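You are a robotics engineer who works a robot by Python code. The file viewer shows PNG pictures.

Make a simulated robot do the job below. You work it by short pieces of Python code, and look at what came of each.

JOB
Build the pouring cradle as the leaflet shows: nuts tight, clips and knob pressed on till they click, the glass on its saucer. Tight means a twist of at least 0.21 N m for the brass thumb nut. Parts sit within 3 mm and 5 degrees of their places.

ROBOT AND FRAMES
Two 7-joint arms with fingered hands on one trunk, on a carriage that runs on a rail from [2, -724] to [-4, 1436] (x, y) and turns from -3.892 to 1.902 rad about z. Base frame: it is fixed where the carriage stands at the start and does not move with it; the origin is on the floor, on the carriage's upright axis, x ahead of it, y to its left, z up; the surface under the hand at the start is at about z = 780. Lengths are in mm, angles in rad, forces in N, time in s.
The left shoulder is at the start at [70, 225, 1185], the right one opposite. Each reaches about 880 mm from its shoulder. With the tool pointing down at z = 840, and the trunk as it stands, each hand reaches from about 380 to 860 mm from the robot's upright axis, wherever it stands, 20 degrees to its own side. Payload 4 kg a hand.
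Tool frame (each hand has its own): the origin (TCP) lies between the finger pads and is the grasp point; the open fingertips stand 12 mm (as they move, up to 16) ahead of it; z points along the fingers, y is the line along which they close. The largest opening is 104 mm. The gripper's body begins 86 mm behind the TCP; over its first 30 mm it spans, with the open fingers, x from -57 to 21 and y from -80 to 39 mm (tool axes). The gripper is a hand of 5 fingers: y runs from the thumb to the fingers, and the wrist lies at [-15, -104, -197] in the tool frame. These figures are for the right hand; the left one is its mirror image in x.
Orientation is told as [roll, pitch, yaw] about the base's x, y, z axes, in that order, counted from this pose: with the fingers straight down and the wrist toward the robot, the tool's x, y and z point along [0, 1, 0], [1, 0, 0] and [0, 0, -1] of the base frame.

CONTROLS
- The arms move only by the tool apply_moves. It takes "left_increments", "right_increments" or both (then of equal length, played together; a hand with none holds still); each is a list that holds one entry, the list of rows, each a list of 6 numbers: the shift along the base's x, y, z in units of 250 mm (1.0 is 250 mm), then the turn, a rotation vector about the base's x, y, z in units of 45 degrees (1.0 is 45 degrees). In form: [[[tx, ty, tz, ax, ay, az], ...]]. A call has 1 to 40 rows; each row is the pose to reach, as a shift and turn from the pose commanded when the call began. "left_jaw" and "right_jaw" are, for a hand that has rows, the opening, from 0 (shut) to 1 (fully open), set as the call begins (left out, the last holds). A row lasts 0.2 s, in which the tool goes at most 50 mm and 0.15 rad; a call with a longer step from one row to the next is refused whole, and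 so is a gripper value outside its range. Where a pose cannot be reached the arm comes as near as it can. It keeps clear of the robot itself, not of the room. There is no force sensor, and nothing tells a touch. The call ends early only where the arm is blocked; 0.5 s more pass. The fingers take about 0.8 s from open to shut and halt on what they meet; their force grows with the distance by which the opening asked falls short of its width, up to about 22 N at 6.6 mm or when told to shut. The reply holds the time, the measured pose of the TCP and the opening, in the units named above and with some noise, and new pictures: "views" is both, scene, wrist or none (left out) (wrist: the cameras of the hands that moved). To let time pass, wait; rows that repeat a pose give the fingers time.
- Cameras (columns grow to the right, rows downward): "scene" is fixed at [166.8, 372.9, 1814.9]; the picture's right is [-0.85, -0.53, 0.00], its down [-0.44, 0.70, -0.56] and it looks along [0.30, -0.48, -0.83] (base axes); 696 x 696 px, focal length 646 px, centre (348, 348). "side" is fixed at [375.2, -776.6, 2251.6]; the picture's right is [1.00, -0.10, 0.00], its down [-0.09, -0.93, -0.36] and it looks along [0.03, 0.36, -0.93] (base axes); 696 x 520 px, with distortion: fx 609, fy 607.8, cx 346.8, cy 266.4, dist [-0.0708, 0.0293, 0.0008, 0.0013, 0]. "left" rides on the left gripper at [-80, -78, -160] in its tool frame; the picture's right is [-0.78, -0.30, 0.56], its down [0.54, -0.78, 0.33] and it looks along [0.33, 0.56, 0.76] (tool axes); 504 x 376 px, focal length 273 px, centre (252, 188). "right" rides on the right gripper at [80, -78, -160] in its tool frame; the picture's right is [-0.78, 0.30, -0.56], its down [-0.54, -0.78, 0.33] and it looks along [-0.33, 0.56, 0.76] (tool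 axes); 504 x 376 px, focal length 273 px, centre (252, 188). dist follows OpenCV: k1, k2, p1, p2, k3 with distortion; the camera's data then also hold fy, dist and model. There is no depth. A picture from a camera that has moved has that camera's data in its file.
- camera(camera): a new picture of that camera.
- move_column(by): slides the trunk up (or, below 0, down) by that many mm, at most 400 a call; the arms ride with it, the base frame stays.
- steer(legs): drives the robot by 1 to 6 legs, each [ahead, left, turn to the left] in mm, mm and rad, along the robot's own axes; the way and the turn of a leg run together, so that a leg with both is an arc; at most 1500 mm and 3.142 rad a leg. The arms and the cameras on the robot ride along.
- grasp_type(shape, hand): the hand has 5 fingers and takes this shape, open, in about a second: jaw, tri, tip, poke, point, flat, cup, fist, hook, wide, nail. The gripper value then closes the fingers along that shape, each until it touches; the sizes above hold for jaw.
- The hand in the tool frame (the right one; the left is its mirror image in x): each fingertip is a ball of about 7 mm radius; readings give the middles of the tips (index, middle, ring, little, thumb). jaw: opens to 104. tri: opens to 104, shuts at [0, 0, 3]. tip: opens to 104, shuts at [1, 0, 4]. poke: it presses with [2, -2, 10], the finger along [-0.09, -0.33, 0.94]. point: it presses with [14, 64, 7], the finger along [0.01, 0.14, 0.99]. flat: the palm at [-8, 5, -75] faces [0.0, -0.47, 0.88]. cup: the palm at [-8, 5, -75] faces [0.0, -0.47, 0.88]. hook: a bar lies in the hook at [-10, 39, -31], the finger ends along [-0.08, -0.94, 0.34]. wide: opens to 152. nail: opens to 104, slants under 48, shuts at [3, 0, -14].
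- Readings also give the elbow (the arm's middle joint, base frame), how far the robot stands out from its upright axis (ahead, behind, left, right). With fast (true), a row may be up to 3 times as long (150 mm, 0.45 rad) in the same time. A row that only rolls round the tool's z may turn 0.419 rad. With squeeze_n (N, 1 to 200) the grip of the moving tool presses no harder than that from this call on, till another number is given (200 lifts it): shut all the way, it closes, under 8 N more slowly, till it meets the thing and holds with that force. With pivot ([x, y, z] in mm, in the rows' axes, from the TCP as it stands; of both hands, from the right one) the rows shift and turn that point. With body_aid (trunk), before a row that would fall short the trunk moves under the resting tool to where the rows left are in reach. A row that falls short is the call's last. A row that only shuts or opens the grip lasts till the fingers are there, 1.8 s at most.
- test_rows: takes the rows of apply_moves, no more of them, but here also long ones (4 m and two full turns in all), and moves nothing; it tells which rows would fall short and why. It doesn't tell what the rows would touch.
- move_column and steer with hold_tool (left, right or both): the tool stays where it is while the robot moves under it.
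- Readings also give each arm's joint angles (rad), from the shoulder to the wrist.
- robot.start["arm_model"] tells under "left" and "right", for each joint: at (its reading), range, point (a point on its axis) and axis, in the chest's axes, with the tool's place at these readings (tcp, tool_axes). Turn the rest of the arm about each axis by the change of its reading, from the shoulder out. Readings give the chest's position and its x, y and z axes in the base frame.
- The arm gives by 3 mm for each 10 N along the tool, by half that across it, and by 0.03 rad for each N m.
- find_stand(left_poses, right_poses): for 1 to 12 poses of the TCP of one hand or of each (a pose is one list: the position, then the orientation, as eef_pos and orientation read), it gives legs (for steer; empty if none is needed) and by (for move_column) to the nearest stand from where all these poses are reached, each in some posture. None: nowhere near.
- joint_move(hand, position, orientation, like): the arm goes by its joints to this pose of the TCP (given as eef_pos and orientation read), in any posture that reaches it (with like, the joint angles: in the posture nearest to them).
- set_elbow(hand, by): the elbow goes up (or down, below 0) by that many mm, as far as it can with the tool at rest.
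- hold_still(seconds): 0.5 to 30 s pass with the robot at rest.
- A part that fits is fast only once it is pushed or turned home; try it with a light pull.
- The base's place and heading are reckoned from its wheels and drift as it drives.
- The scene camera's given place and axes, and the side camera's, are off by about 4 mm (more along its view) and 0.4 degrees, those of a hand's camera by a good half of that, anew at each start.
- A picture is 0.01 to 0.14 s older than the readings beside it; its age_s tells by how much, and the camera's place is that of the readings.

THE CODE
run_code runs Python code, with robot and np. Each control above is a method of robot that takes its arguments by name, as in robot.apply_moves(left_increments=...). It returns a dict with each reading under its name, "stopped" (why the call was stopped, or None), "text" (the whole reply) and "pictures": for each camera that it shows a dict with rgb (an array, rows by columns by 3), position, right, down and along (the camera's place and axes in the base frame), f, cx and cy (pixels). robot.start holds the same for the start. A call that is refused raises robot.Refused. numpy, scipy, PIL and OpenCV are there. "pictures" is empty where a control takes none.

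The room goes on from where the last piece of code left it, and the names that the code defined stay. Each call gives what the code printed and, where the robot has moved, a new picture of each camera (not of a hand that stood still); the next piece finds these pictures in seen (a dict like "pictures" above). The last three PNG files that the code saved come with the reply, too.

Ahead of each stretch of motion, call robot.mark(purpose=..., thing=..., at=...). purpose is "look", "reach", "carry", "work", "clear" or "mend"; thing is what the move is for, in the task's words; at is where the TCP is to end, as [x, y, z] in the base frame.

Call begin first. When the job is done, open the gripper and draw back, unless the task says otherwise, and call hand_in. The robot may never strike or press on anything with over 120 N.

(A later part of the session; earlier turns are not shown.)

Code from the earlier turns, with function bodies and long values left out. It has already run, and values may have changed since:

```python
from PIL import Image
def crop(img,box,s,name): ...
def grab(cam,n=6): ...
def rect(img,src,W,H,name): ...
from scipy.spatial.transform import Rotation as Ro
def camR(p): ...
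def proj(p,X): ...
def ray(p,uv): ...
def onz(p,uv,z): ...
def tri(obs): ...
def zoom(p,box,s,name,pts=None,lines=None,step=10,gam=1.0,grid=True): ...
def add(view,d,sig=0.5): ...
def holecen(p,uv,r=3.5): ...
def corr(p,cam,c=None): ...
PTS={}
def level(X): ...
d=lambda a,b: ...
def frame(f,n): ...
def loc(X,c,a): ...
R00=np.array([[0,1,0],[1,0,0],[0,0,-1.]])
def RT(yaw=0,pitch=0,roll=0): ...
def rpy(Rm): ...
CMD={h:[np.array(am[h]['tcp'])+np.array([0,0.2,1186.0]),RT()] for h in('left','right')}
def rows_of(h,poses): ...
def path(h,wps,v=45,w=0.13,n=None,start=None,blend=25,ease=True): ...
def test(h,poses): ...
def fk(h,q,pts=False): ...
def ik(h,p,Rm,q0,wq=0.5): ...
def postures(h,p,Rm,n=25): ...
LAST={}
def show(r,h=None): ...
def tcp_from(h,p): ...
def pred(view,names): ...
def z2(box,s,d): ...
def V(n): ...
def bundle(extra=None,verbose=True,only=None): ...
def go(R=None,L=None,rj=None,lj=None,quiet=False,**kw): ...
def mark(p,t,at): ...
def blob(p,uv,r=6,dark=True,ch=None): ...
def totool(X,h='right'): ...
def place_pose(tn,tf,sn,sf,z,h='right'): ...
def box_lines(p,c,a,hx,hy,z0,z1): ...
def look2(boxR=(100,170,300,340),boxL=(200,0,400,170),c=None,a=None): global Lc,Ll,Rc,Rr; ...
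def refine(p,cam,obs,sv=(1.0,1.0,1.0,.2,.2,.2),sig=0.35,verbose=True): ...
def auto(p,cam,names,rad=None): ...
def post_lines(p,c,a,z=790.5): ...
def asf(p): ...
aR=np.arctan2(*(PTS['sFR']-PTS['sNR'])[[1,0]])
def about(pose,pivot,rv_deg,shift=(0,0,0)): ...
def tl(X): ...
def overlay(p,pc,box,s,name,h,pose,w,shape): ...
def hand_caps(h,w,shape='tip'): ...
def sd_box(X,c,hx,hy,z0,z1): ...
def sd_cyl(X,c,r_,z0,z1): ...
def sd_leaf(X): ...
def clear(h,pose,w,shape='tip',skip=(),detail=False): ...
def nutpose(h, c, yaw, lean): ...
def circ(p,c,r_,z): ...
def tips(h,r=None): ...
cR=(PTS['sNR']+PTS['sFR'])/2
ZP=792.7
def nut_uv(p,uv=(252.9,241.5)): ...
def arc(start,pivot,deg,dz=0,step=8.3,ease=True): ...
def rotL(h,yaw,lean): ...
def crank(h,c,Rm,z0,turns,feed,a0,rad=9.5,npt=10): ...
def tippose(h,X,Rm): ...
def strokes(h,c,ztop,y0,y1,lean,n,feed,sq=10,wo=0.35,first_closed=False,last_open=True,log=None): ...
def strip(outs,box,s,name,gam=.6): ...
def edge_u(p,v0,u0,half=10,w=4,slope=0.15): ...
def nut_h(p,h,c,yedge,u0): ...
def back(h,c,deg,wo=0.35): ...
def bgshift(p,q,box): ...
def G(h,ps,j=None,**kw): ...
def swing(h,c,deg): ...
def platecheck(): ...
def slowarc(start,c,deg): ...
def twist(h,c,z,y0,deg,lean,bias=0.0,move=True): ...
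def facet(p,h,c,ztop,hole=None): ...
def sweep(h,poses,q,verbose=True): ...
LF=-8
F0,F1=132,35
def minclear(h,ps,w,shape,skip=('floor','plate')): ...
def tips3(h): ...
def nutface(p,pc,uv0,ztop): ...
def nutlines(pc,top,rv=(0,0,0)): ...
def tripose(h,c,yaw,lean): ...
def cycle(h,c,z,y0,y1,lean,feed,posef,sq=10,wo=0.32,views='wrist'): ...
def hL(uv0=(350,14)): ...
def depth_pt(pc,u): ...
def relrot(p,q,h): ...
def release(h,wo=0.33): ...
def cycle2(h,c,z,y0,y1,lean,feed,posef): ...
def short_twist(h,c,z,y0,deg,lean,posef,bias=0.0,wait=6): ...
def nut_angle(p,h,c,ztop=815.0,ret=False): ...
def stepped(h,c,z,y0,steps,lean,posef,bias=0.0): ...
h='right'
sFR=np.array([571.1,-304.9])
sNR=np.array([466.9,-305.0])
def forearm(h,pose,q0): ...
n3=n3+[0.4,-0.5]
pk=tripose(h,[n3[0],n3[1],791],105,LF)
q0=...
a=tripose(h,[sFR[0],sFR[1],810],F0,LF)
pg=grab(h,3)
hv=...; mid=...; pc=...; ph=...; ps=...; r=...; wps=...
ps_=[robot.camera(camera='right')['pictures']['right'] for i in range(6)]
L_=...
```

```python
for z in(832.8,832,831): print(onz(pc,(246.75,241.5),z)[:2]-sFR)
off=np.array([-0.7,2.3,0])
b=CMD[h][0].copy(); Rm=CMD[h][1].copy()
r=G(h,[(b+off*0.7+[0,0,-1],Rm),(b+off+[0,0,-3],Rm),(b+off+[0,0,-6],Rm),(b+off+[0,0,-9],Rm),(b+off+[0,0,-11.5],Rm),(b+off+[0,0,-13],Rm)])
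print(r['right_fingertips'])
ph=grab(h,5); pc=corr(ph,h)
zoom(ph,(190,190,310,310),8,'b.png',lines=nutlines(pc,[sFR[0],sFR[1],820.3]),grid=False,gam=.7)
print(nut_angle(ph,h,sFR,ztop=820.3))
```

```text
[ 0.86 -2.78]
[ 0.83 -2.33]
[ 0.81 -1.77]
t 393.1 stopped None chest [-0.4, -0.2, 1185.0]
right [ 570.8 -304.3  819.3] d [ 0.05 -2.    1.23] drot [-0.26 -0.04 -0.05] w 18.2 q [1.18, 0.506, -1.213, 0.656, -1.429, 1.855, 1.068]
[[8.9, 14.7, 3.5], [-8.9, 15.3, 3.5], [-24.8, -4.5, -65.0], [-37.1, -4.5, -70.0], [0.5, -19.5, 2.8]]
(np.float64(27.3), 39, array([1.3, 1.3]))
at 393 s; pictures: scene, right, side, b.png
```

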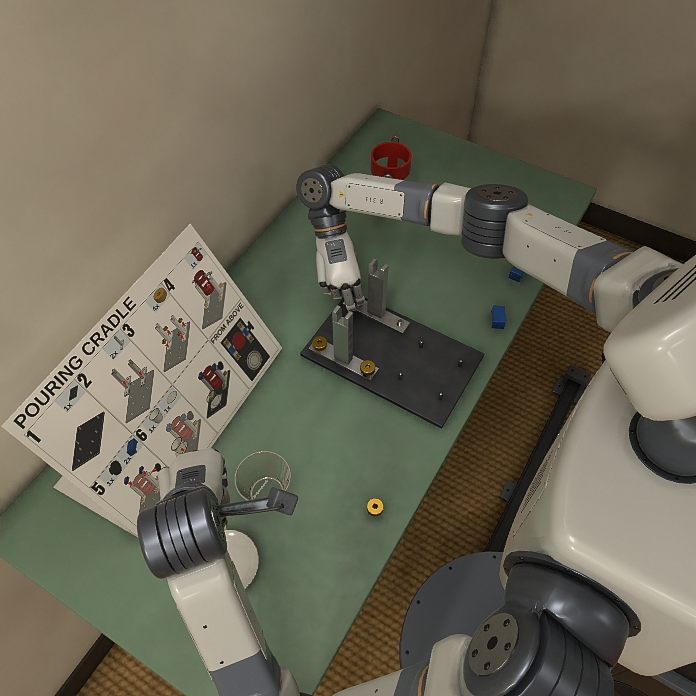

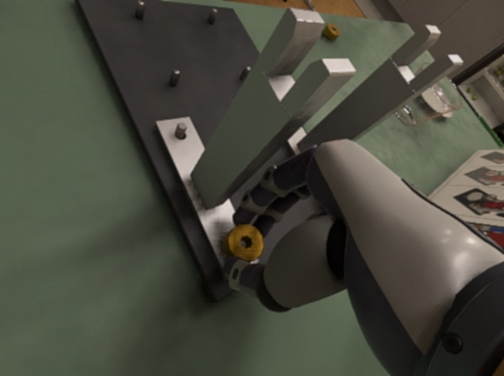

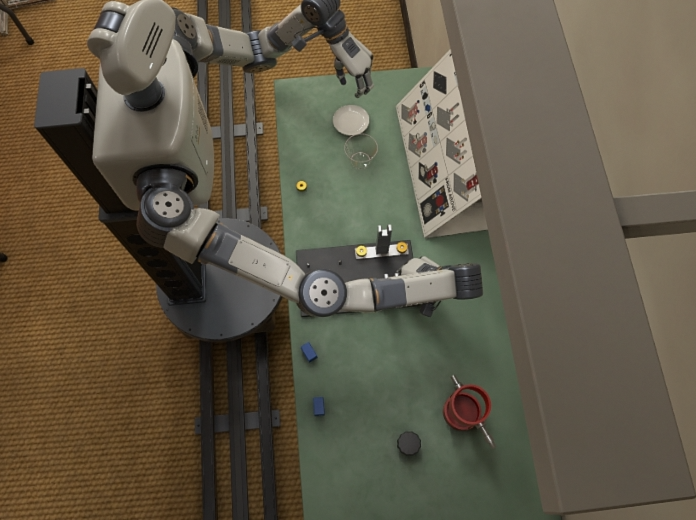

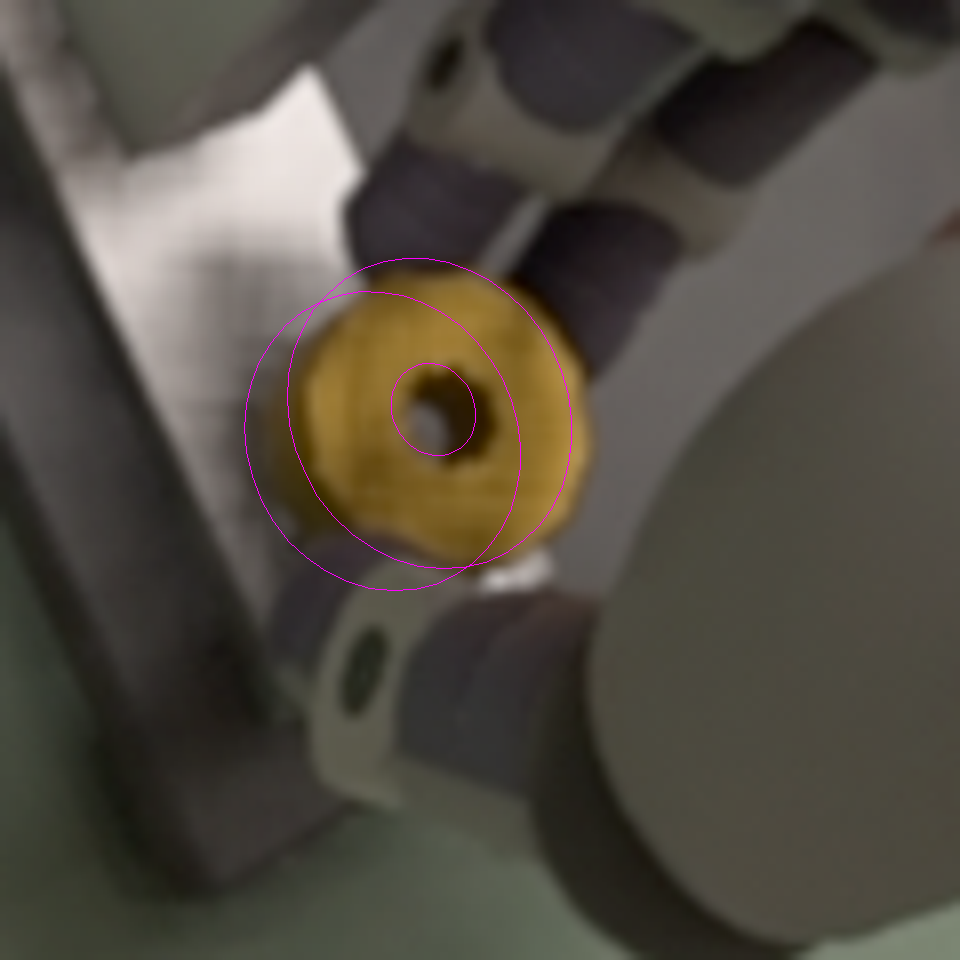

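```python
cs=sFR.copy()
mark('work','brass thumb nut',[cs[0],cs[1],813])
ps=arc(CMD[h],[cs[0],cs[1],0],F1-130,-0.5)
ps=[(p_+np.array([0,-0.8,0])*min(1,(i+1)/3),Rm) for i,(p_,Rm) in enumerate(ps)]
r=G(h,ps); print(r['right_fingertips'])
ph=grab(h,4); pc=corr(ph,h)
zoom(ph,(190,190,310,310),8,'a.png',lines=nutlines(pc,[cs[0],cs[1],820.2]),grid=False,gam=.7)
print(nut_angle(ph,h,cs,ztop=820.2))
```

```text
t 396.1 stopped None chest [-1.6, -0.7, 1186.6]
right [ 571.1 -304.9  819.8] d [-2.62  0.68  2.23] drot [ 0.06 -0.45  0.18] w 17.8 q [0.845, 1.045, -1.07, 1.525, -1.588, 0.806, 2.843]
[[8.9, 14.7, 3.5], [-8.9, 15.3, 3.5], [-25.7, -4.4, -66.5], [-37.0, -4.0, -70.5], [0.5, -19.5, 2.8]]
(np.float64(25.2), 13, array([19.8, 11. ]))
at 396 s; pictures: scene, right, side, a.png
```

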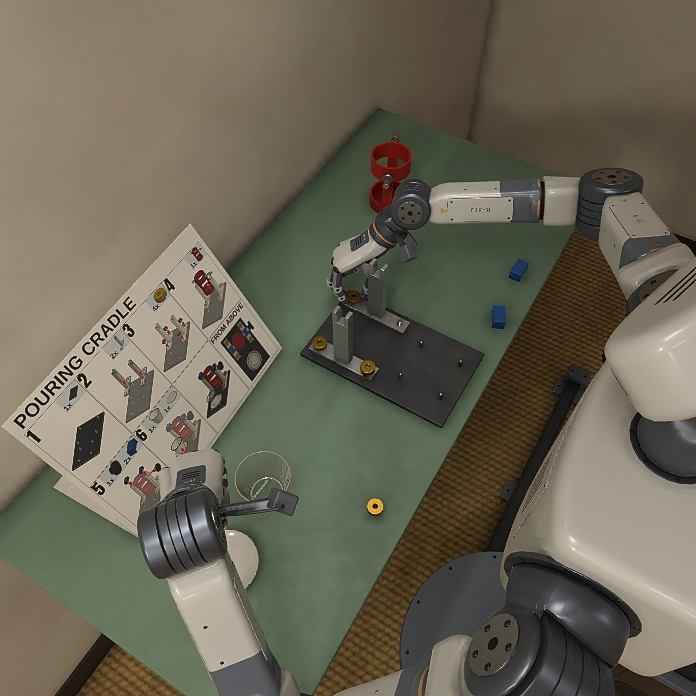

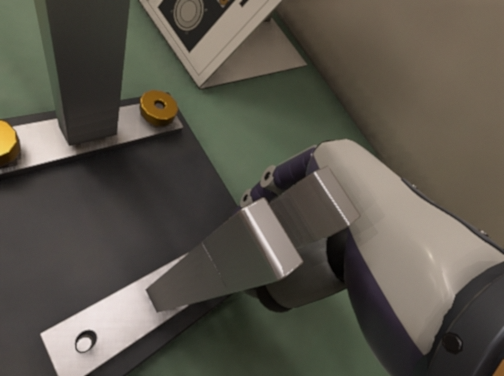

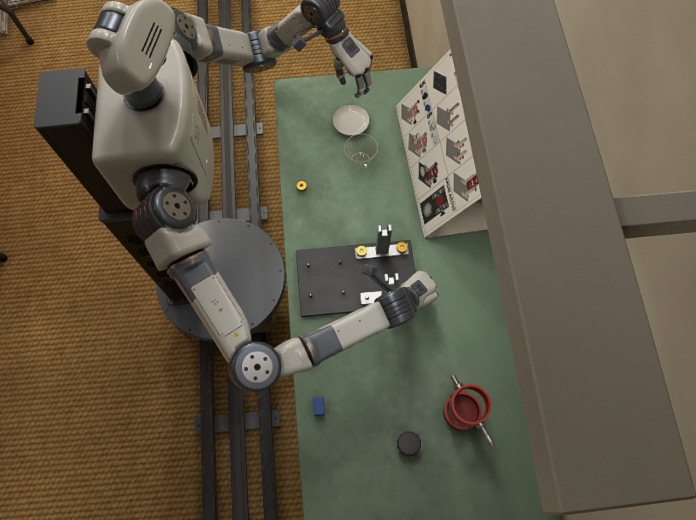

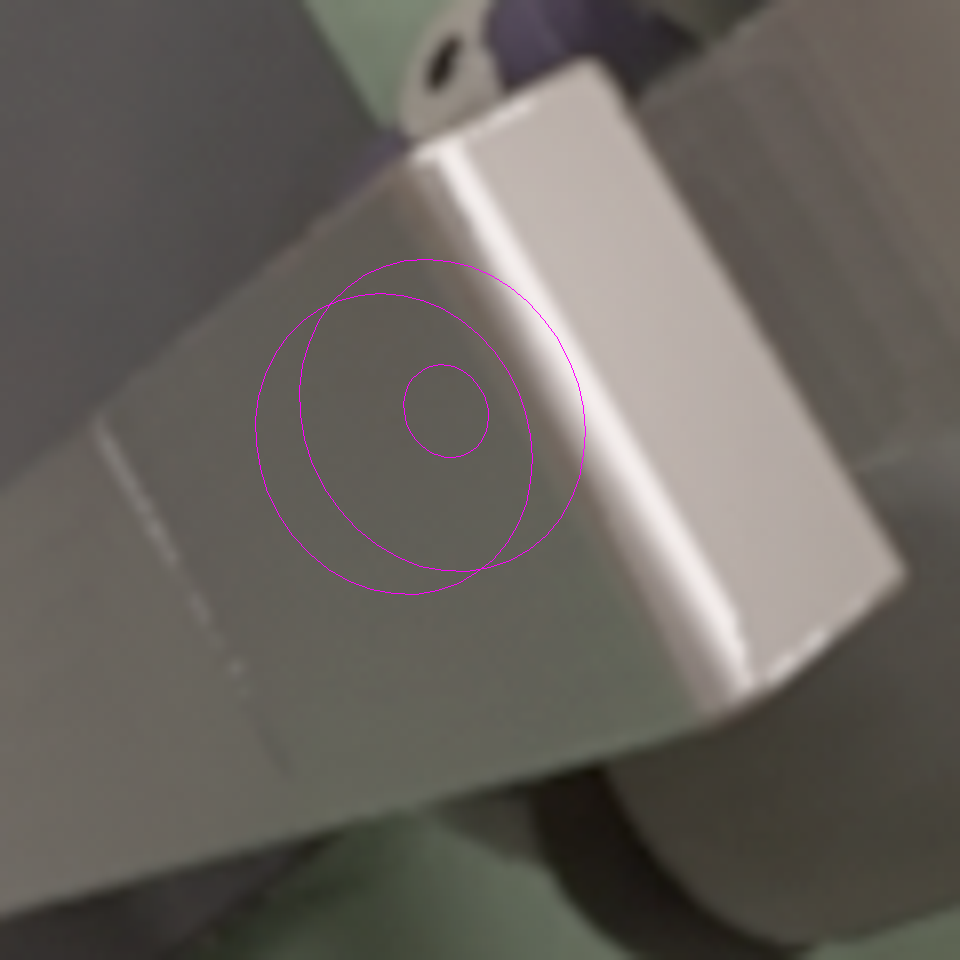

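```python
def swingback(h,c,z,y0,lean,posef,wo=0.32):
    a=posef(h,[c[0],c[1],z],y0,lean)
    cur=CMD[h]; deg=np.degrees(Ro.from_matrix(a[1]@cur[1].T).as_rotvec()[2])
    bk=arc(cur,[c[0],c[1],0],deg,0); err=a[0]-bk[-1][0]; bk=[(p+err*min(1,(i+1)/4),Rm) for i,(p,Rm) in enumerate(bk)]
    return G(h,[tuple(cur)]+bk,wo,quiet=True)
def turn(h,c,deg,feed,sq=10,wait=1):
    r=G(h,[tuple(CMD[h])]*wait+arc(CMD[h],[c[0],c[1],0],deg,-feed),0.0,squeeze_n=sq,quiet=True)
    Rm=Ro.from_euler('xyz',r[h+'_orientation']).as_matrix()@R00
    print('t',r['t'],'w',r[h+'_width'],'d',(np.array(r[h+'_eef_pos'])-CMD[h][0]).round(1),'rz %.2f'%np.degrees(Ro.from_matrix(Rm@CMD[h][1].T).as_rotvec())[2],'tips',[r[h+'_fingertips'][i] for i in(0,1,4)])
    return r
r=swingback(h,cs,815.0,F0,LF,tripose); show(r,h)
ph=grab(h,4); pc=corr(ph,h)
zoom(ph,(190,190,310,310),8,'a.png',lines=nutlines(pc,[cs[0],cs[1],820.2]),grid=False,gam=.7)
print(nut_angle(ph,h,cs,ztop=820.2))
S_=grab('scene',6); zoom(S_,(330,275,420,345),10,'b.png',lines=nutlines(corr(S_,'scene'),[cs[0],cs[1],820.2]),grid=False,gam=.7)
```

```text
t 400.0 stopped None chest [-0.2, 0.3, 1184.7]
right [ 570.9 -303.8  818.8] d [-0.54  0.79  0.53] drot [ 0.07  0.01 -0.16] w 32.9 q [1.189, 0.492, -1.229, 0.628, -1.431, 1.866, 1.021]
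(np.float64(21.7), 53, array([-0.4, -0.4]))
at 400 s; pictures: scene, right, side, a.png, b.png
```

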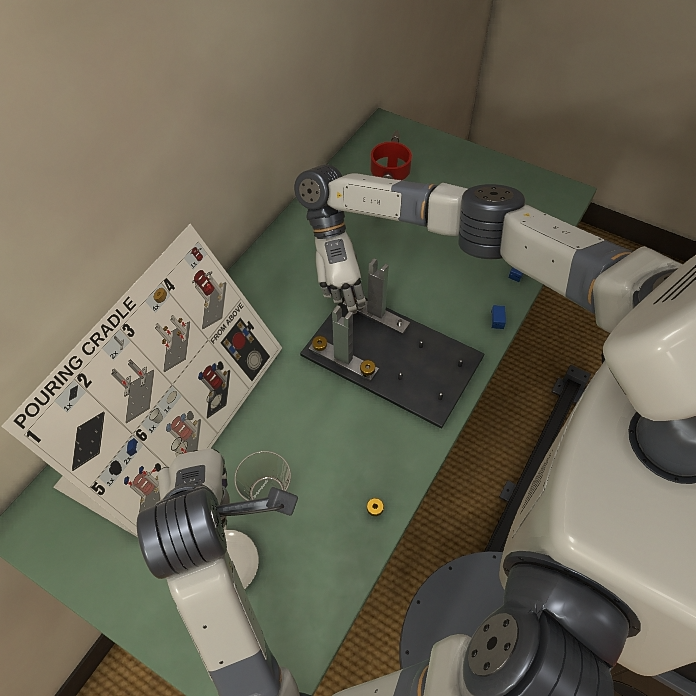

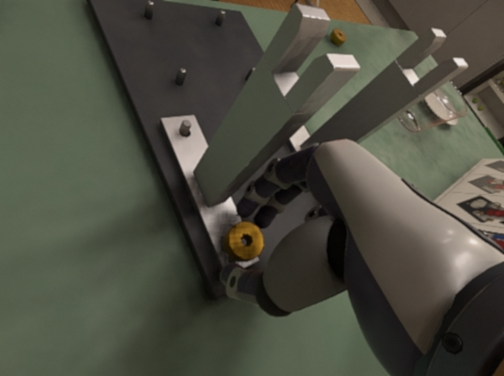

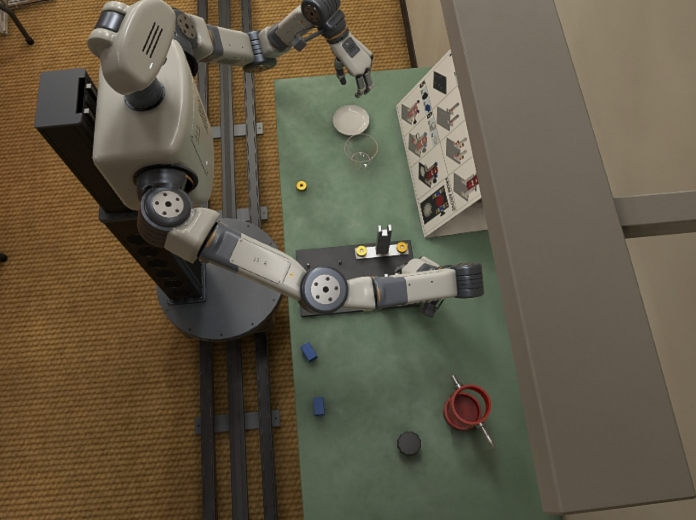

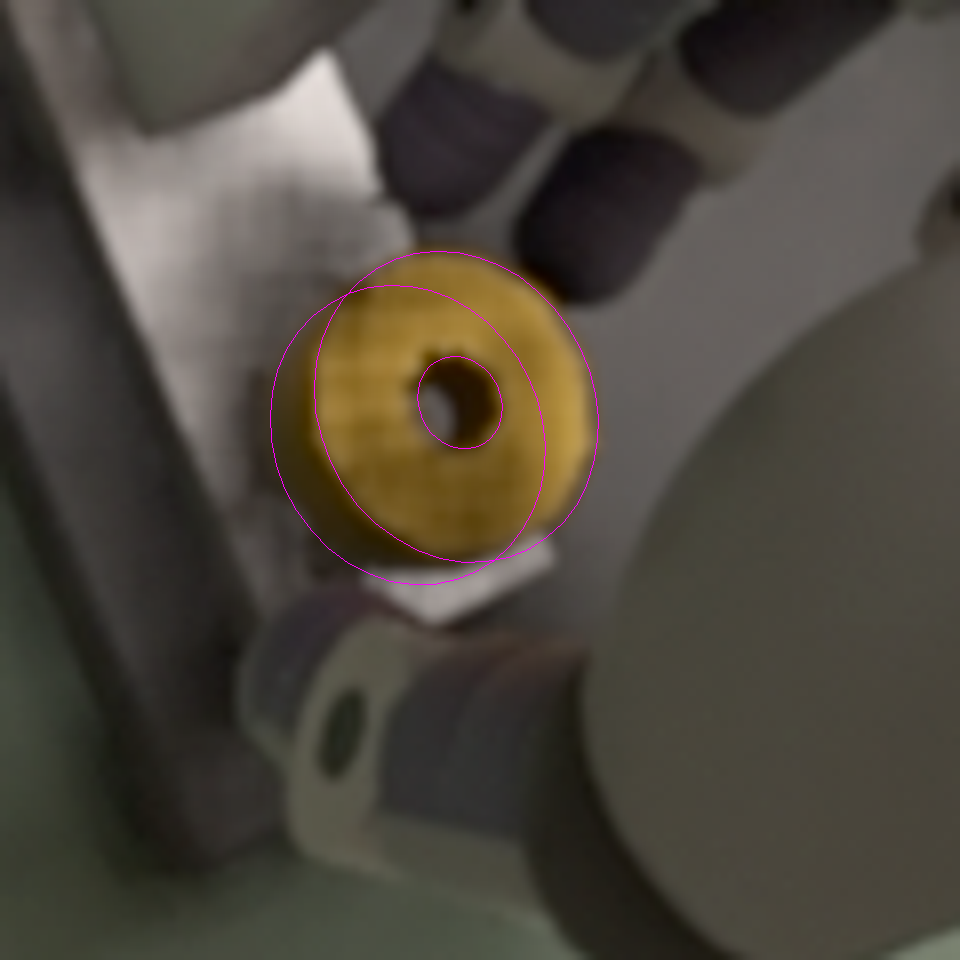

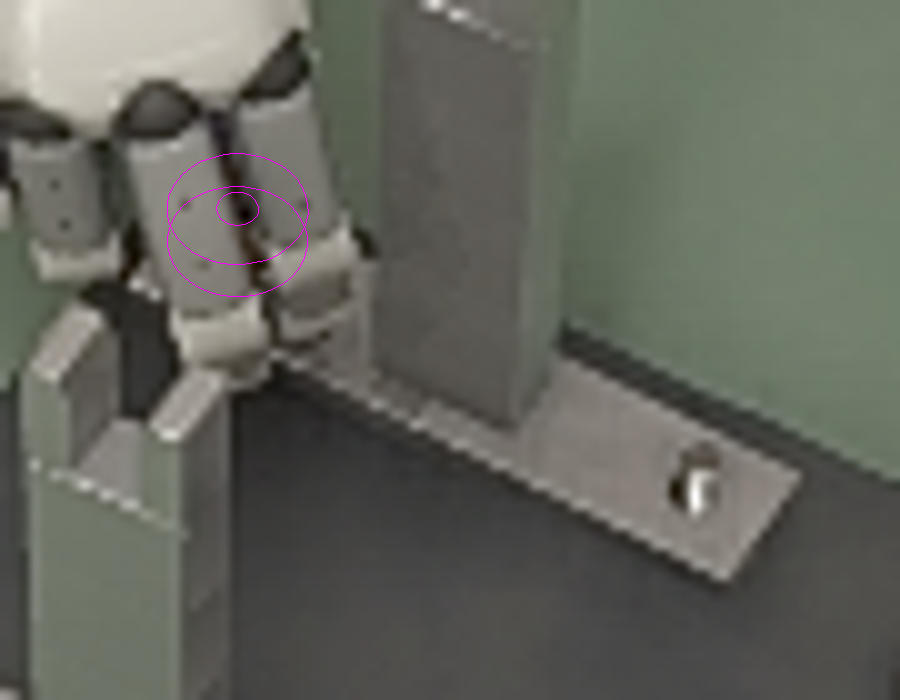

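```python
top=820.2; pics=[ph]
for i in range(6):
    r=turn(h,cs,F1-F0,0.32)
    if r['stopped'] or not 15<r['right_width']<26: break
    top-=0.33
    r=swingback(h,cs,top-5.2,F0,LF,tripose)
    if r['stopped']: break
    pics.append(grab(h,2)); print('  top',round(top,1),nut_angle(pics[-1],h,cs,ztop=top))
ims=[zoom(p,(220,215,275,270),5,None,lines=nutlines(corr(p,h),[cs[0],cs[1],820.2-0.33*i]),grid=False,gam=.7) for i,p in enumerate(pics)]
W=Image.new('RGB',(275*4,275*2))
for i,im in enumerate(ims): W.paste(im,(275*(i%4),275*(i//4)))
W.save('a.png')
```

```text
t 403.8 w 19.0 d [-0.5 -0.   0.6] rz 0.12 tips [[8.4, 15.6, 3.7], [-7.5, 17.5, 3.9], [1.0, -19.4, 2.7]]
  top 819.9 (np.float64(19.2), 61, array([ 0.3, -0.4]))
t 411.6 w 19.9 d [-1.9  0.4  0.1] rz -0.16 tips [[9.6, 16.6, 3.1], [-9.8, 17.1, 3.7], [0.8, -18.6, 3.2]]
  top 819.5 (np.float64(16.1), 59, array([0.9, 0.1]))
t 419.3 w 19.1 d [ 0.  -0.1  0.4] rz -0.05 tips [[9.2, 16.2, 4.5], [-9.0, 16.6, 4.3], [-0.7, -19.0, 3.0]]
  top 819.2 (np.float64(17.5), 41, array([ 1.7, -0.6]))
t 426.8 w 21.2 d [-0.3  1.2 -0.4] rz -0.22 tips [[9.0, 17.7, 3.6], [-9.2, 17.5, 4.0], [-0.5, -18.3, 3.3]]
  top 818.9 (np.float64(16.9), 56, array([0.8, 0.6]))
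t 434.3 w 18.5 d [-0.1  1.7  0.2] rz 0.29 tips [[8.7, 16.6, 4.3], [-8.9, 15.6, 4.2], [-0.5, -18.3, 3.2]]
  top 818.5 (np.float64(18.2), 46, array([0.2, 0.3]))
t 441.7 w 20.4 d [-2.2  0.6  0.6] rz -0.11 tips [[8.8, 16.1, 3.0], [-9.7, 15.9, 4.2], [0.2, -17.8, 2.9]]
  top 818.2 (np.float64(18.2), 46, array([0.6, 0.6]))
at 446 s; pictures: scene, side, a.png
```

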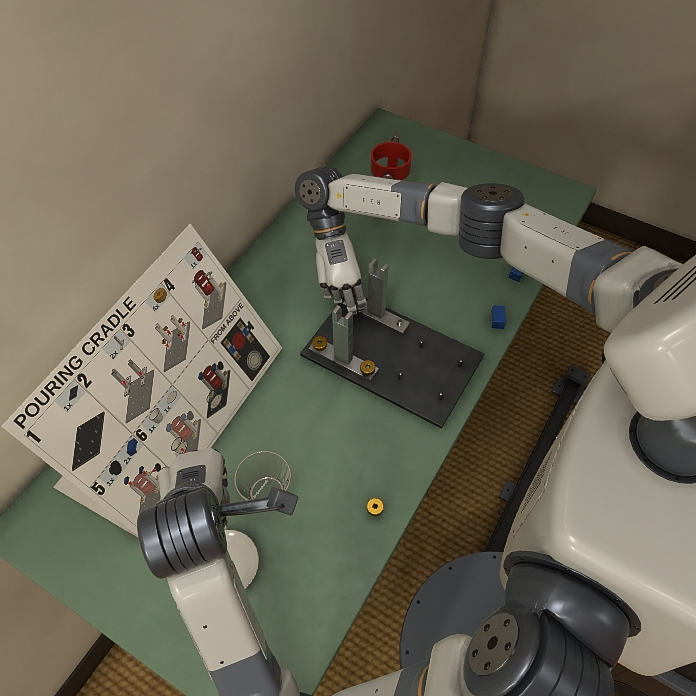

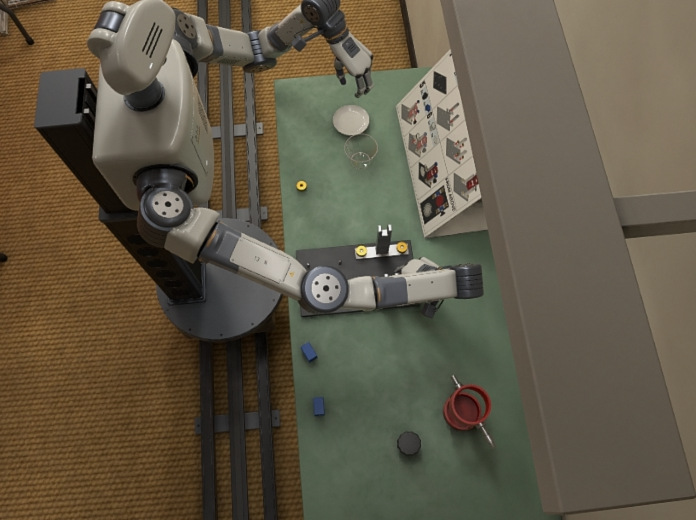

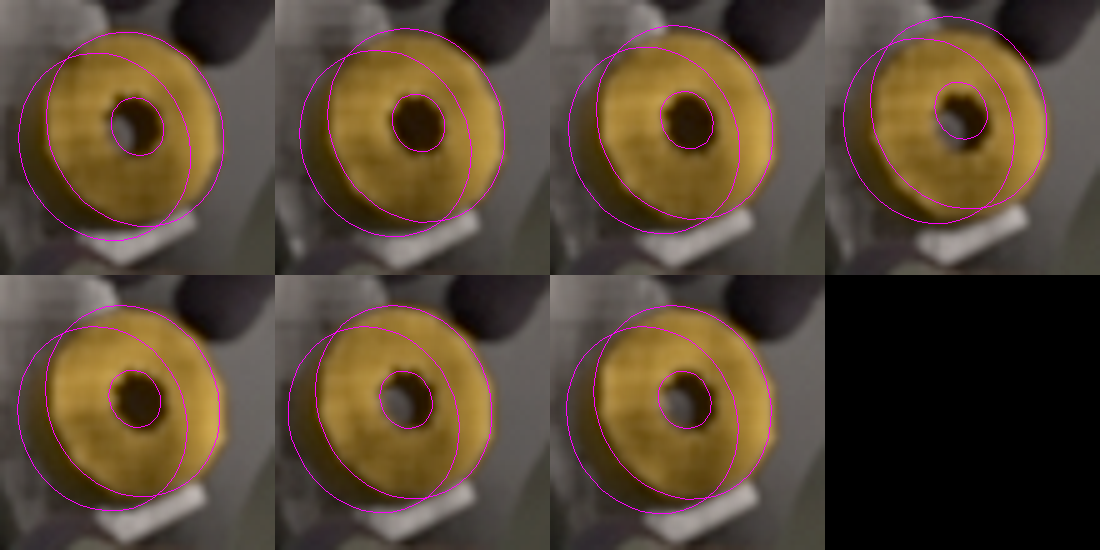

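```python
def sheet(pics,tops,name='a.png',box=(220,215,275,270)):
    ims=[zoom(p,box,5,None,lines=nutlines(corr(p,h),[cs[0],cs[1],t_]),grid=False,gam=.7) for p,t_ in zip(pics,tops)]
    w_,h_=ims[0].size; W=Image.new('RGB',(w_*4,h_*((len(ims)+3)//4)))
    for i,im in enumerate(ims): W.paste(im,(w_*(i%4),h_*(i//4)))
    W.save(name)
pics=[pics[-1]]; tops=[top]
for i in range(7):
    r=turn(h,cs,F1-F0,0.32)
    if r['stopped'] or not 15<r['right_width']<26: break
    top-=0.32
    r=swingback(h,cs,top-5.2,F0,LF,tripose)
    if r['stopped']: break
    pics.append(grab(h,2)); tops.append(top); print('  top',round(top,1),nut_angle(pics[-1],h,cs,ztop=top))
sheet(pics,tops)
```

```text
t 449.2 w 20.8 d [ 0.3 -0.   0.4] rz 0.01 tips [[8.6, 15.8, 4.8], [-7.4, 16.6, 4.3], [0.3, -19.7, 3.6]]
  top 817.9 (np.float64(16.9), 52, array([0.3, 1. ]))
t 457.0 w 20.2 d [-0.4  0.8  1.4] rz -0.11 tips [[9.1, 16.5, 3.6], [-8.1, 15.3, 4.7], [-1.1, -19.3, 3.2]]
  top 817.6 (np.float64(19.4), 53, array([ 0.2, -0.4]))
t 464.5 w 20.3 d [ 0.1 -0.   0.9] rz 0.12 tips [[9.3, 16.6, 4.0], [-9.5, 16.7, 4.4], [-0.3, -19.0, 2.3]]
  top 817.3 (np.float64(20.5), 51, array([0.6, 2.5]))
t 472.2 w 20.5 d [-0.4  0.3  1.3] rz -0.11 tips [[8.7, 16.7, 5.0], [-9.1, 16.5, 4.0], [0.0, -18.9, 2.6]]
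  top 816.9 (np.float64(20.2), 47, array([-0.2,  0.5]))
t 479.7 w 20.3 d [-0.5  1.1  0.1] rz -0.05 tips [[9.2, 15.9, 3.7], [-9.0, 15.9, 2.5], [0.2, -19.4, 3.2]]
  top 816.6 (np.float64(18.2), 35, array([1.2, 0.8]))
t 487.2 w 20.5 d [-0.8 -0.5  0.5] rz -0.16 tips [[9.0, 15.9, 3.8], [-8.7, 15.5, 3.6], [0.1, -19.0, 3.7]]
  top 816.3 (np.float64(17.7), 36, array([1.2, 1. ]))
t 494.8 w 21.2 d [ 0.4 -0.5 -0.1] rz -0.05 tips [[9.0, 16.9, 3.9], [-9.0, 16.3, 3.5], [1.2, -18.3, 3.1]]
  top 816.0 (np.float64(16.7), 38, array([0.3, 0.2]))
at 499 s; pictures: scene, side, a.png
```

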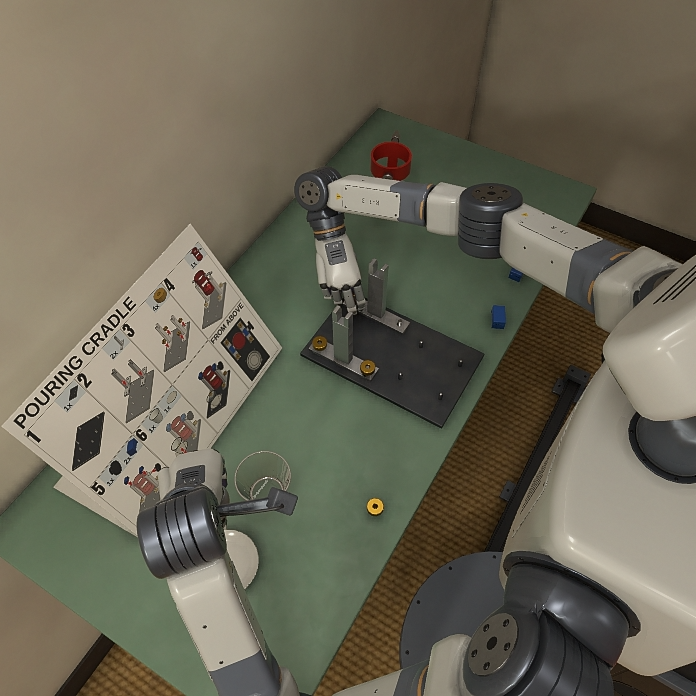

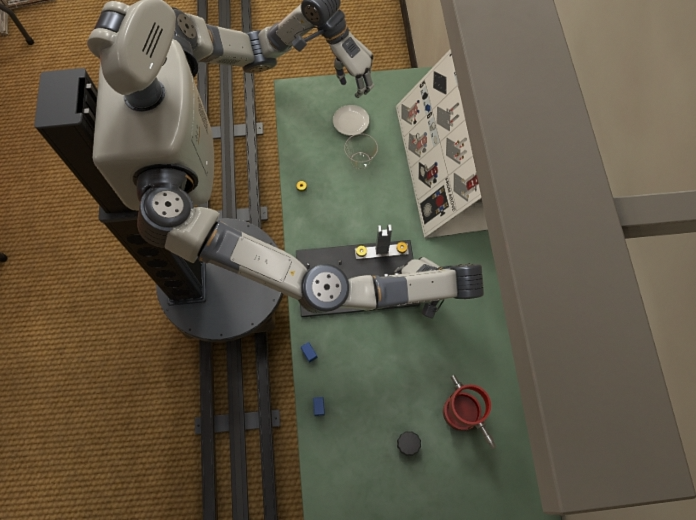

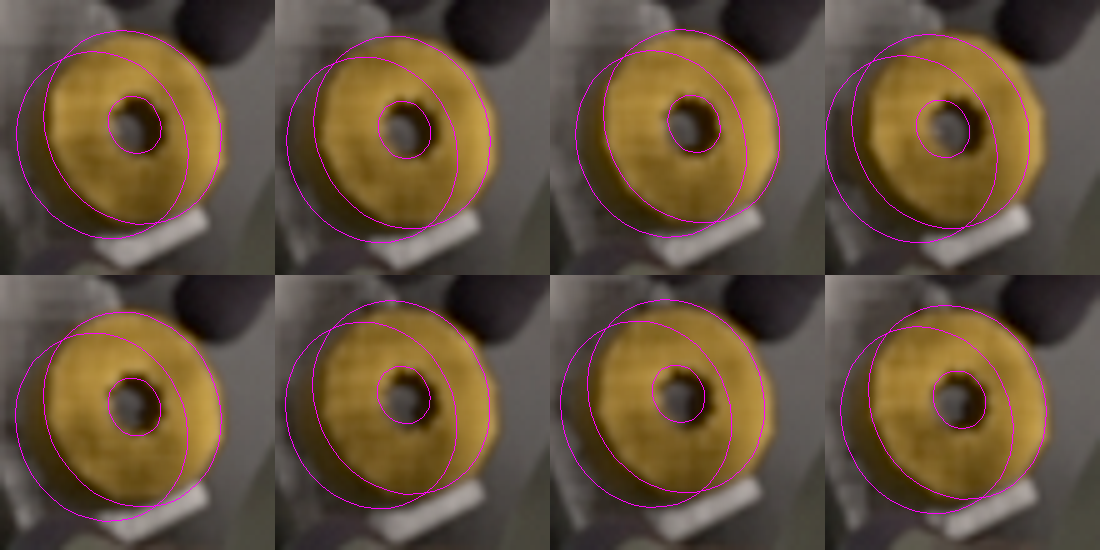

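```python
pics=[pics[-1]]; tops=[top]
def seated(r):
    t_=r[h+'_fingertips']; d=np.array(r[h+'_eef_pos'])-CMD[h][0]
    return abs(t_[4][0])>2.5 or np.linalg.norm(d[:2])>3.2 or r[h+'_width']<14
for i in range(3):
    r=turn(h,cs,F1-F0,0.32,sq=200)
    if r['stopped'] or seated(r): print('seated?'); break
    top=max(815.0,top-0.32)
    r=swingback(h,cs,top-5.2,F0,LF,tripose)
    if r['stopped']: break
    pics.append(grab(h,2)); tops.append(top); print('  top',round(top,1),nut_angle(pics[-1],h,cs,ztop=top))
sheet(pics,tops)
```

```text
t 502.9 w 17.7 d [-2.3  0.5  0.5] rz -0.28 tips [[7.5, 16.0, 4.0], [-10.5, 16.0, 2.8], [-0.3, -16.7, 3.5]]
  top 815.7 (np.float64(13.5), 31, array([ 0.9, -0.5]))
t 511.0 w 17.4 d [-0.3 -0.   0.4] rz 0.12 tips [[10.6, 14.3, 4.1], [-8.0, 15.2, 2.8], [0.4, -17.7, 1.6]]
  top 815.3 (np.float64(16.5), 47, array([-1.1, -0.2]))
t 518.9 w 19.6 d [ 1.7 -3.4  0.1] rz 0.07 tips [[8.7, 18.0, 4.4], [-9.9, 13.2, 1.7], [-5.1, -16.3, 1.0]]
seated?
at 519 s; pictures: scene, right, side, a.png
```

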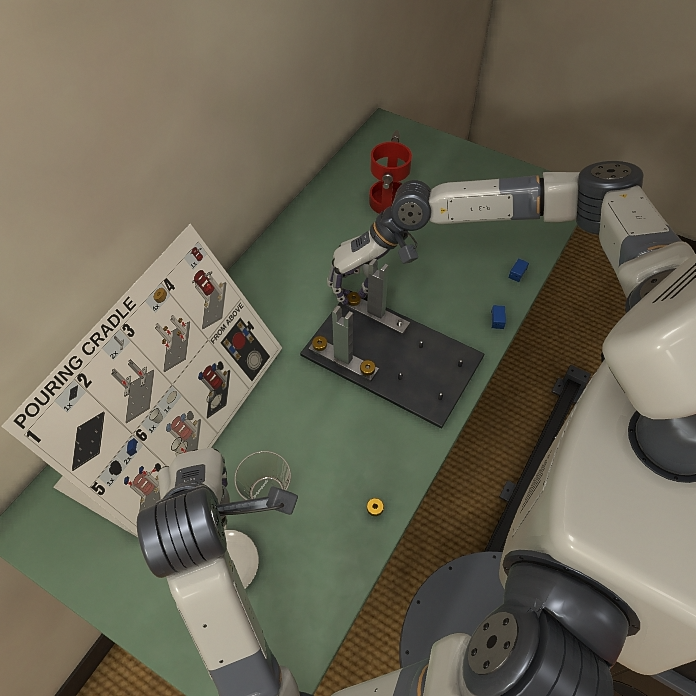

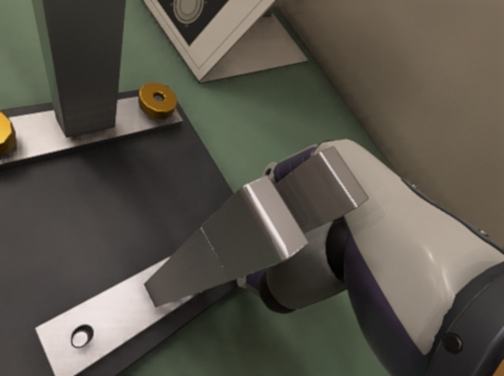

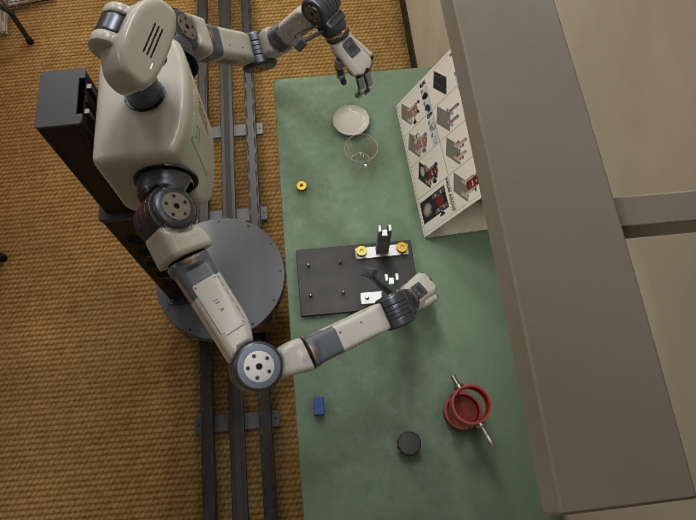

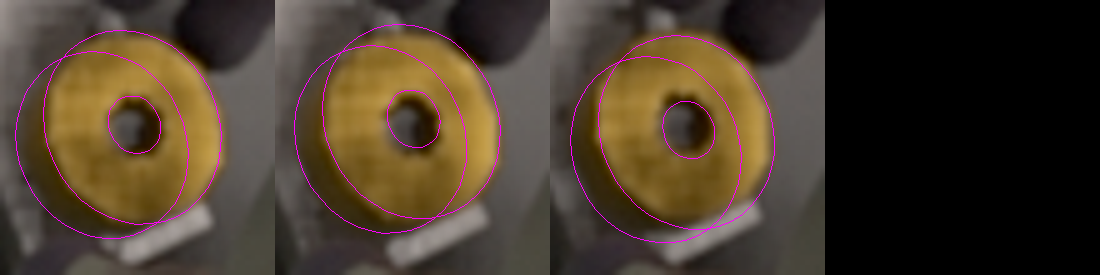

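```python
p_,q_,e_=release(h)
pics=stepped(h,cs,809.8,122,[9,8,8],LF,tripose,bias=0.5)
print(nut_angle(pics[0],h,cs))
sheet(pics,[815]*len(pics),box=(210,205,285,280))
```

```text
spring-back [-1.31  2.75  0.06 -0.11  0.1  -0.03] -> twist 0.02 Nm | readings [-0.13  0.19 -0.06] cam [ 0.02  0.26 -0.  ]
w 18.4 d tool [ 0.1  0.2 -1.3] rz 0.27 tips [[9.9, 15.1, 4.3], [-8.0, 16.6, 4.0], [-3.2, -18.2, 1.8]] (np.float64(22.9), 43, array([ 0.2, -1.1]))
w 18.2 d tool [ 2.5 -0.6  0.4] rz 0.31 tips [[9.0, 14.2, 4.1], [-9.0, 17.4, 4.2], [2.0, -16.9, 1.6]] (np.float64(22.5), 35, array([-0.6, -0.6]))
w 18.2 d tool [ 1.6 -0.5 -0.3] rz 0.40 tips [[9.0, 14.2, 4.1], [-10.1, 17.0, 4.1], [1.6, -18.0, 2.1]] (np.float64(21.7), 24, array([-0.1, -1.3]))
  spring-back [ 2.01  0.45 -0.02  0.02 -0.17 -0.26] -> twist 0.15 Nm | readings [-0.    0.   -0.29] cam [ 0.09 -0.23 -0.22]
(np.float64(23.1), 48, array([-0.4,  0.1]))
(np.float64(25.1), 60, array([ 0.3, -0.5]))
at 529 s; pictures: scene, right, side, a.png
```

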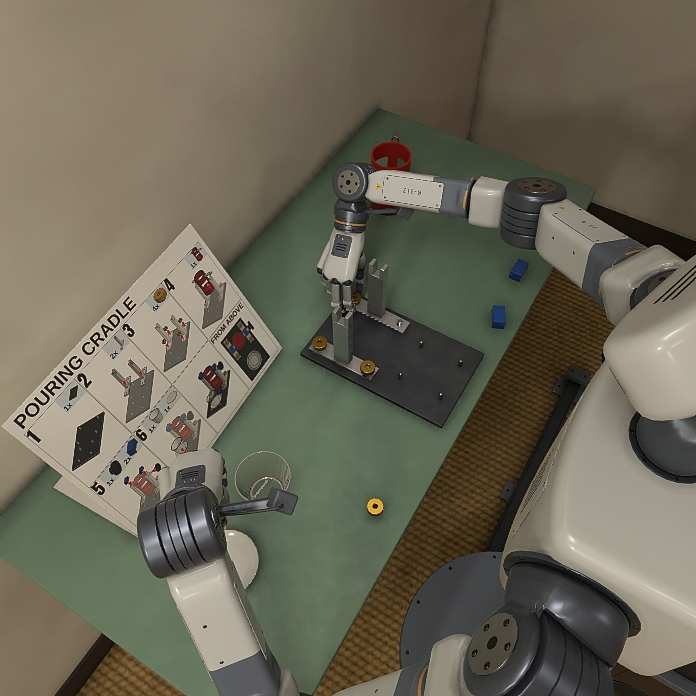

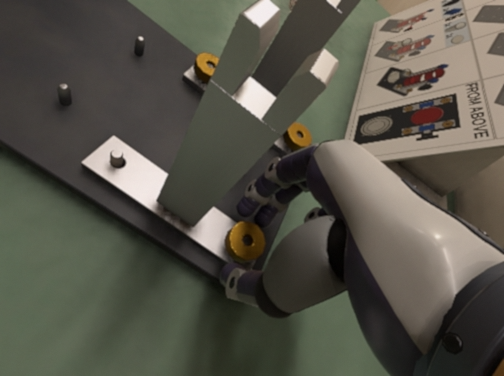

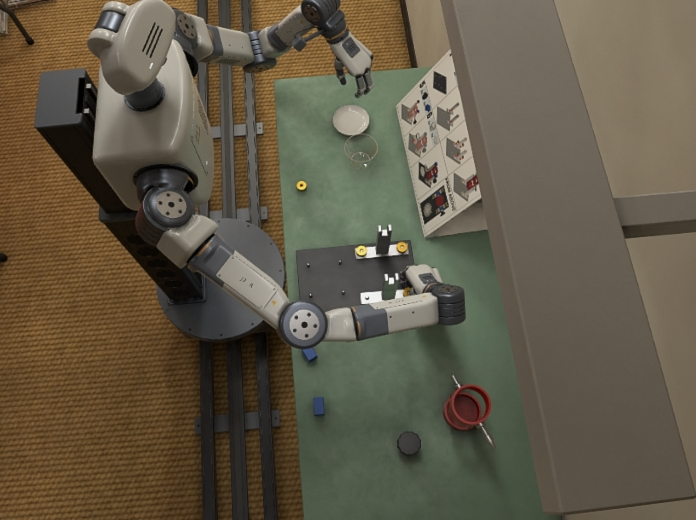

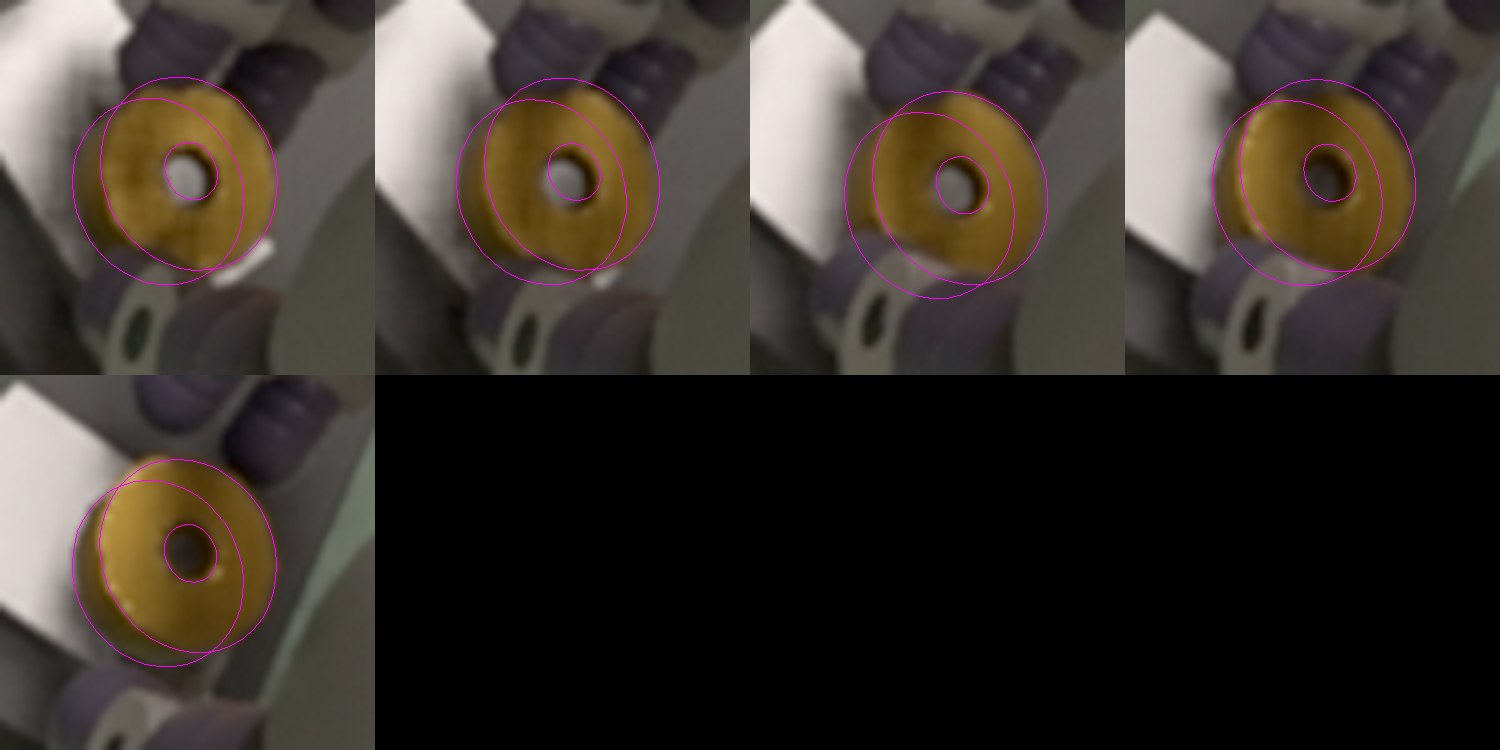

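```python
pics=stepped(h,cs,809.8,103,[9,8,8],LF,tripose,bias=0.5)
print(nut_angle(pics[0],h,cs))
sheet(pics,[815]*len(pics),box=(210,205,285,280))
```

```text
w 18.2 d tool [ 1.1 -0.2 -1.3] rz 0.37 tips [[9.4, 15.3, 4.3], [-8.5, 16.4, 3.8], [-2.2, -18.7, 4.0]] (np.float64(23.6), 39, array([ 0.7, -1.1]))
w 17.0 d tool [ 2.2  0.5 -1. ] rz 0.75 tips [[9.4, 15.3, 4.3], [-8.5, 16.4, 3.8], [-4.4, -17.1, 1.4]] (np.float64(22.9), 53, array([-0.8, -0.1]))
w 16.5 d tool [ 2.8  0.6 -1.2] rz 0.84 tips [[9.4, 14.1, 2.7], [-8.6, 18.4, 4.7], [-6.2, -16.7, 1.7]] (np.float64(23.2), 49, array([ 0.4, -0.2]))
  spring-back [ 2.12 -0.31 -0.37  0.18 -0.34 -0.93] -> twist 0.54 Nm | readings [-0.02 -0.4  -0.8 ] cam [ 0.03 -0.23 -0.7 ]
(np.float64(23.8), 50, array([ 0.3, -0.1]))
(np.float64(23.4), 52, array([ 0. , -0.4]))
at 535 s; pictures: scene, right, side, a.png
```

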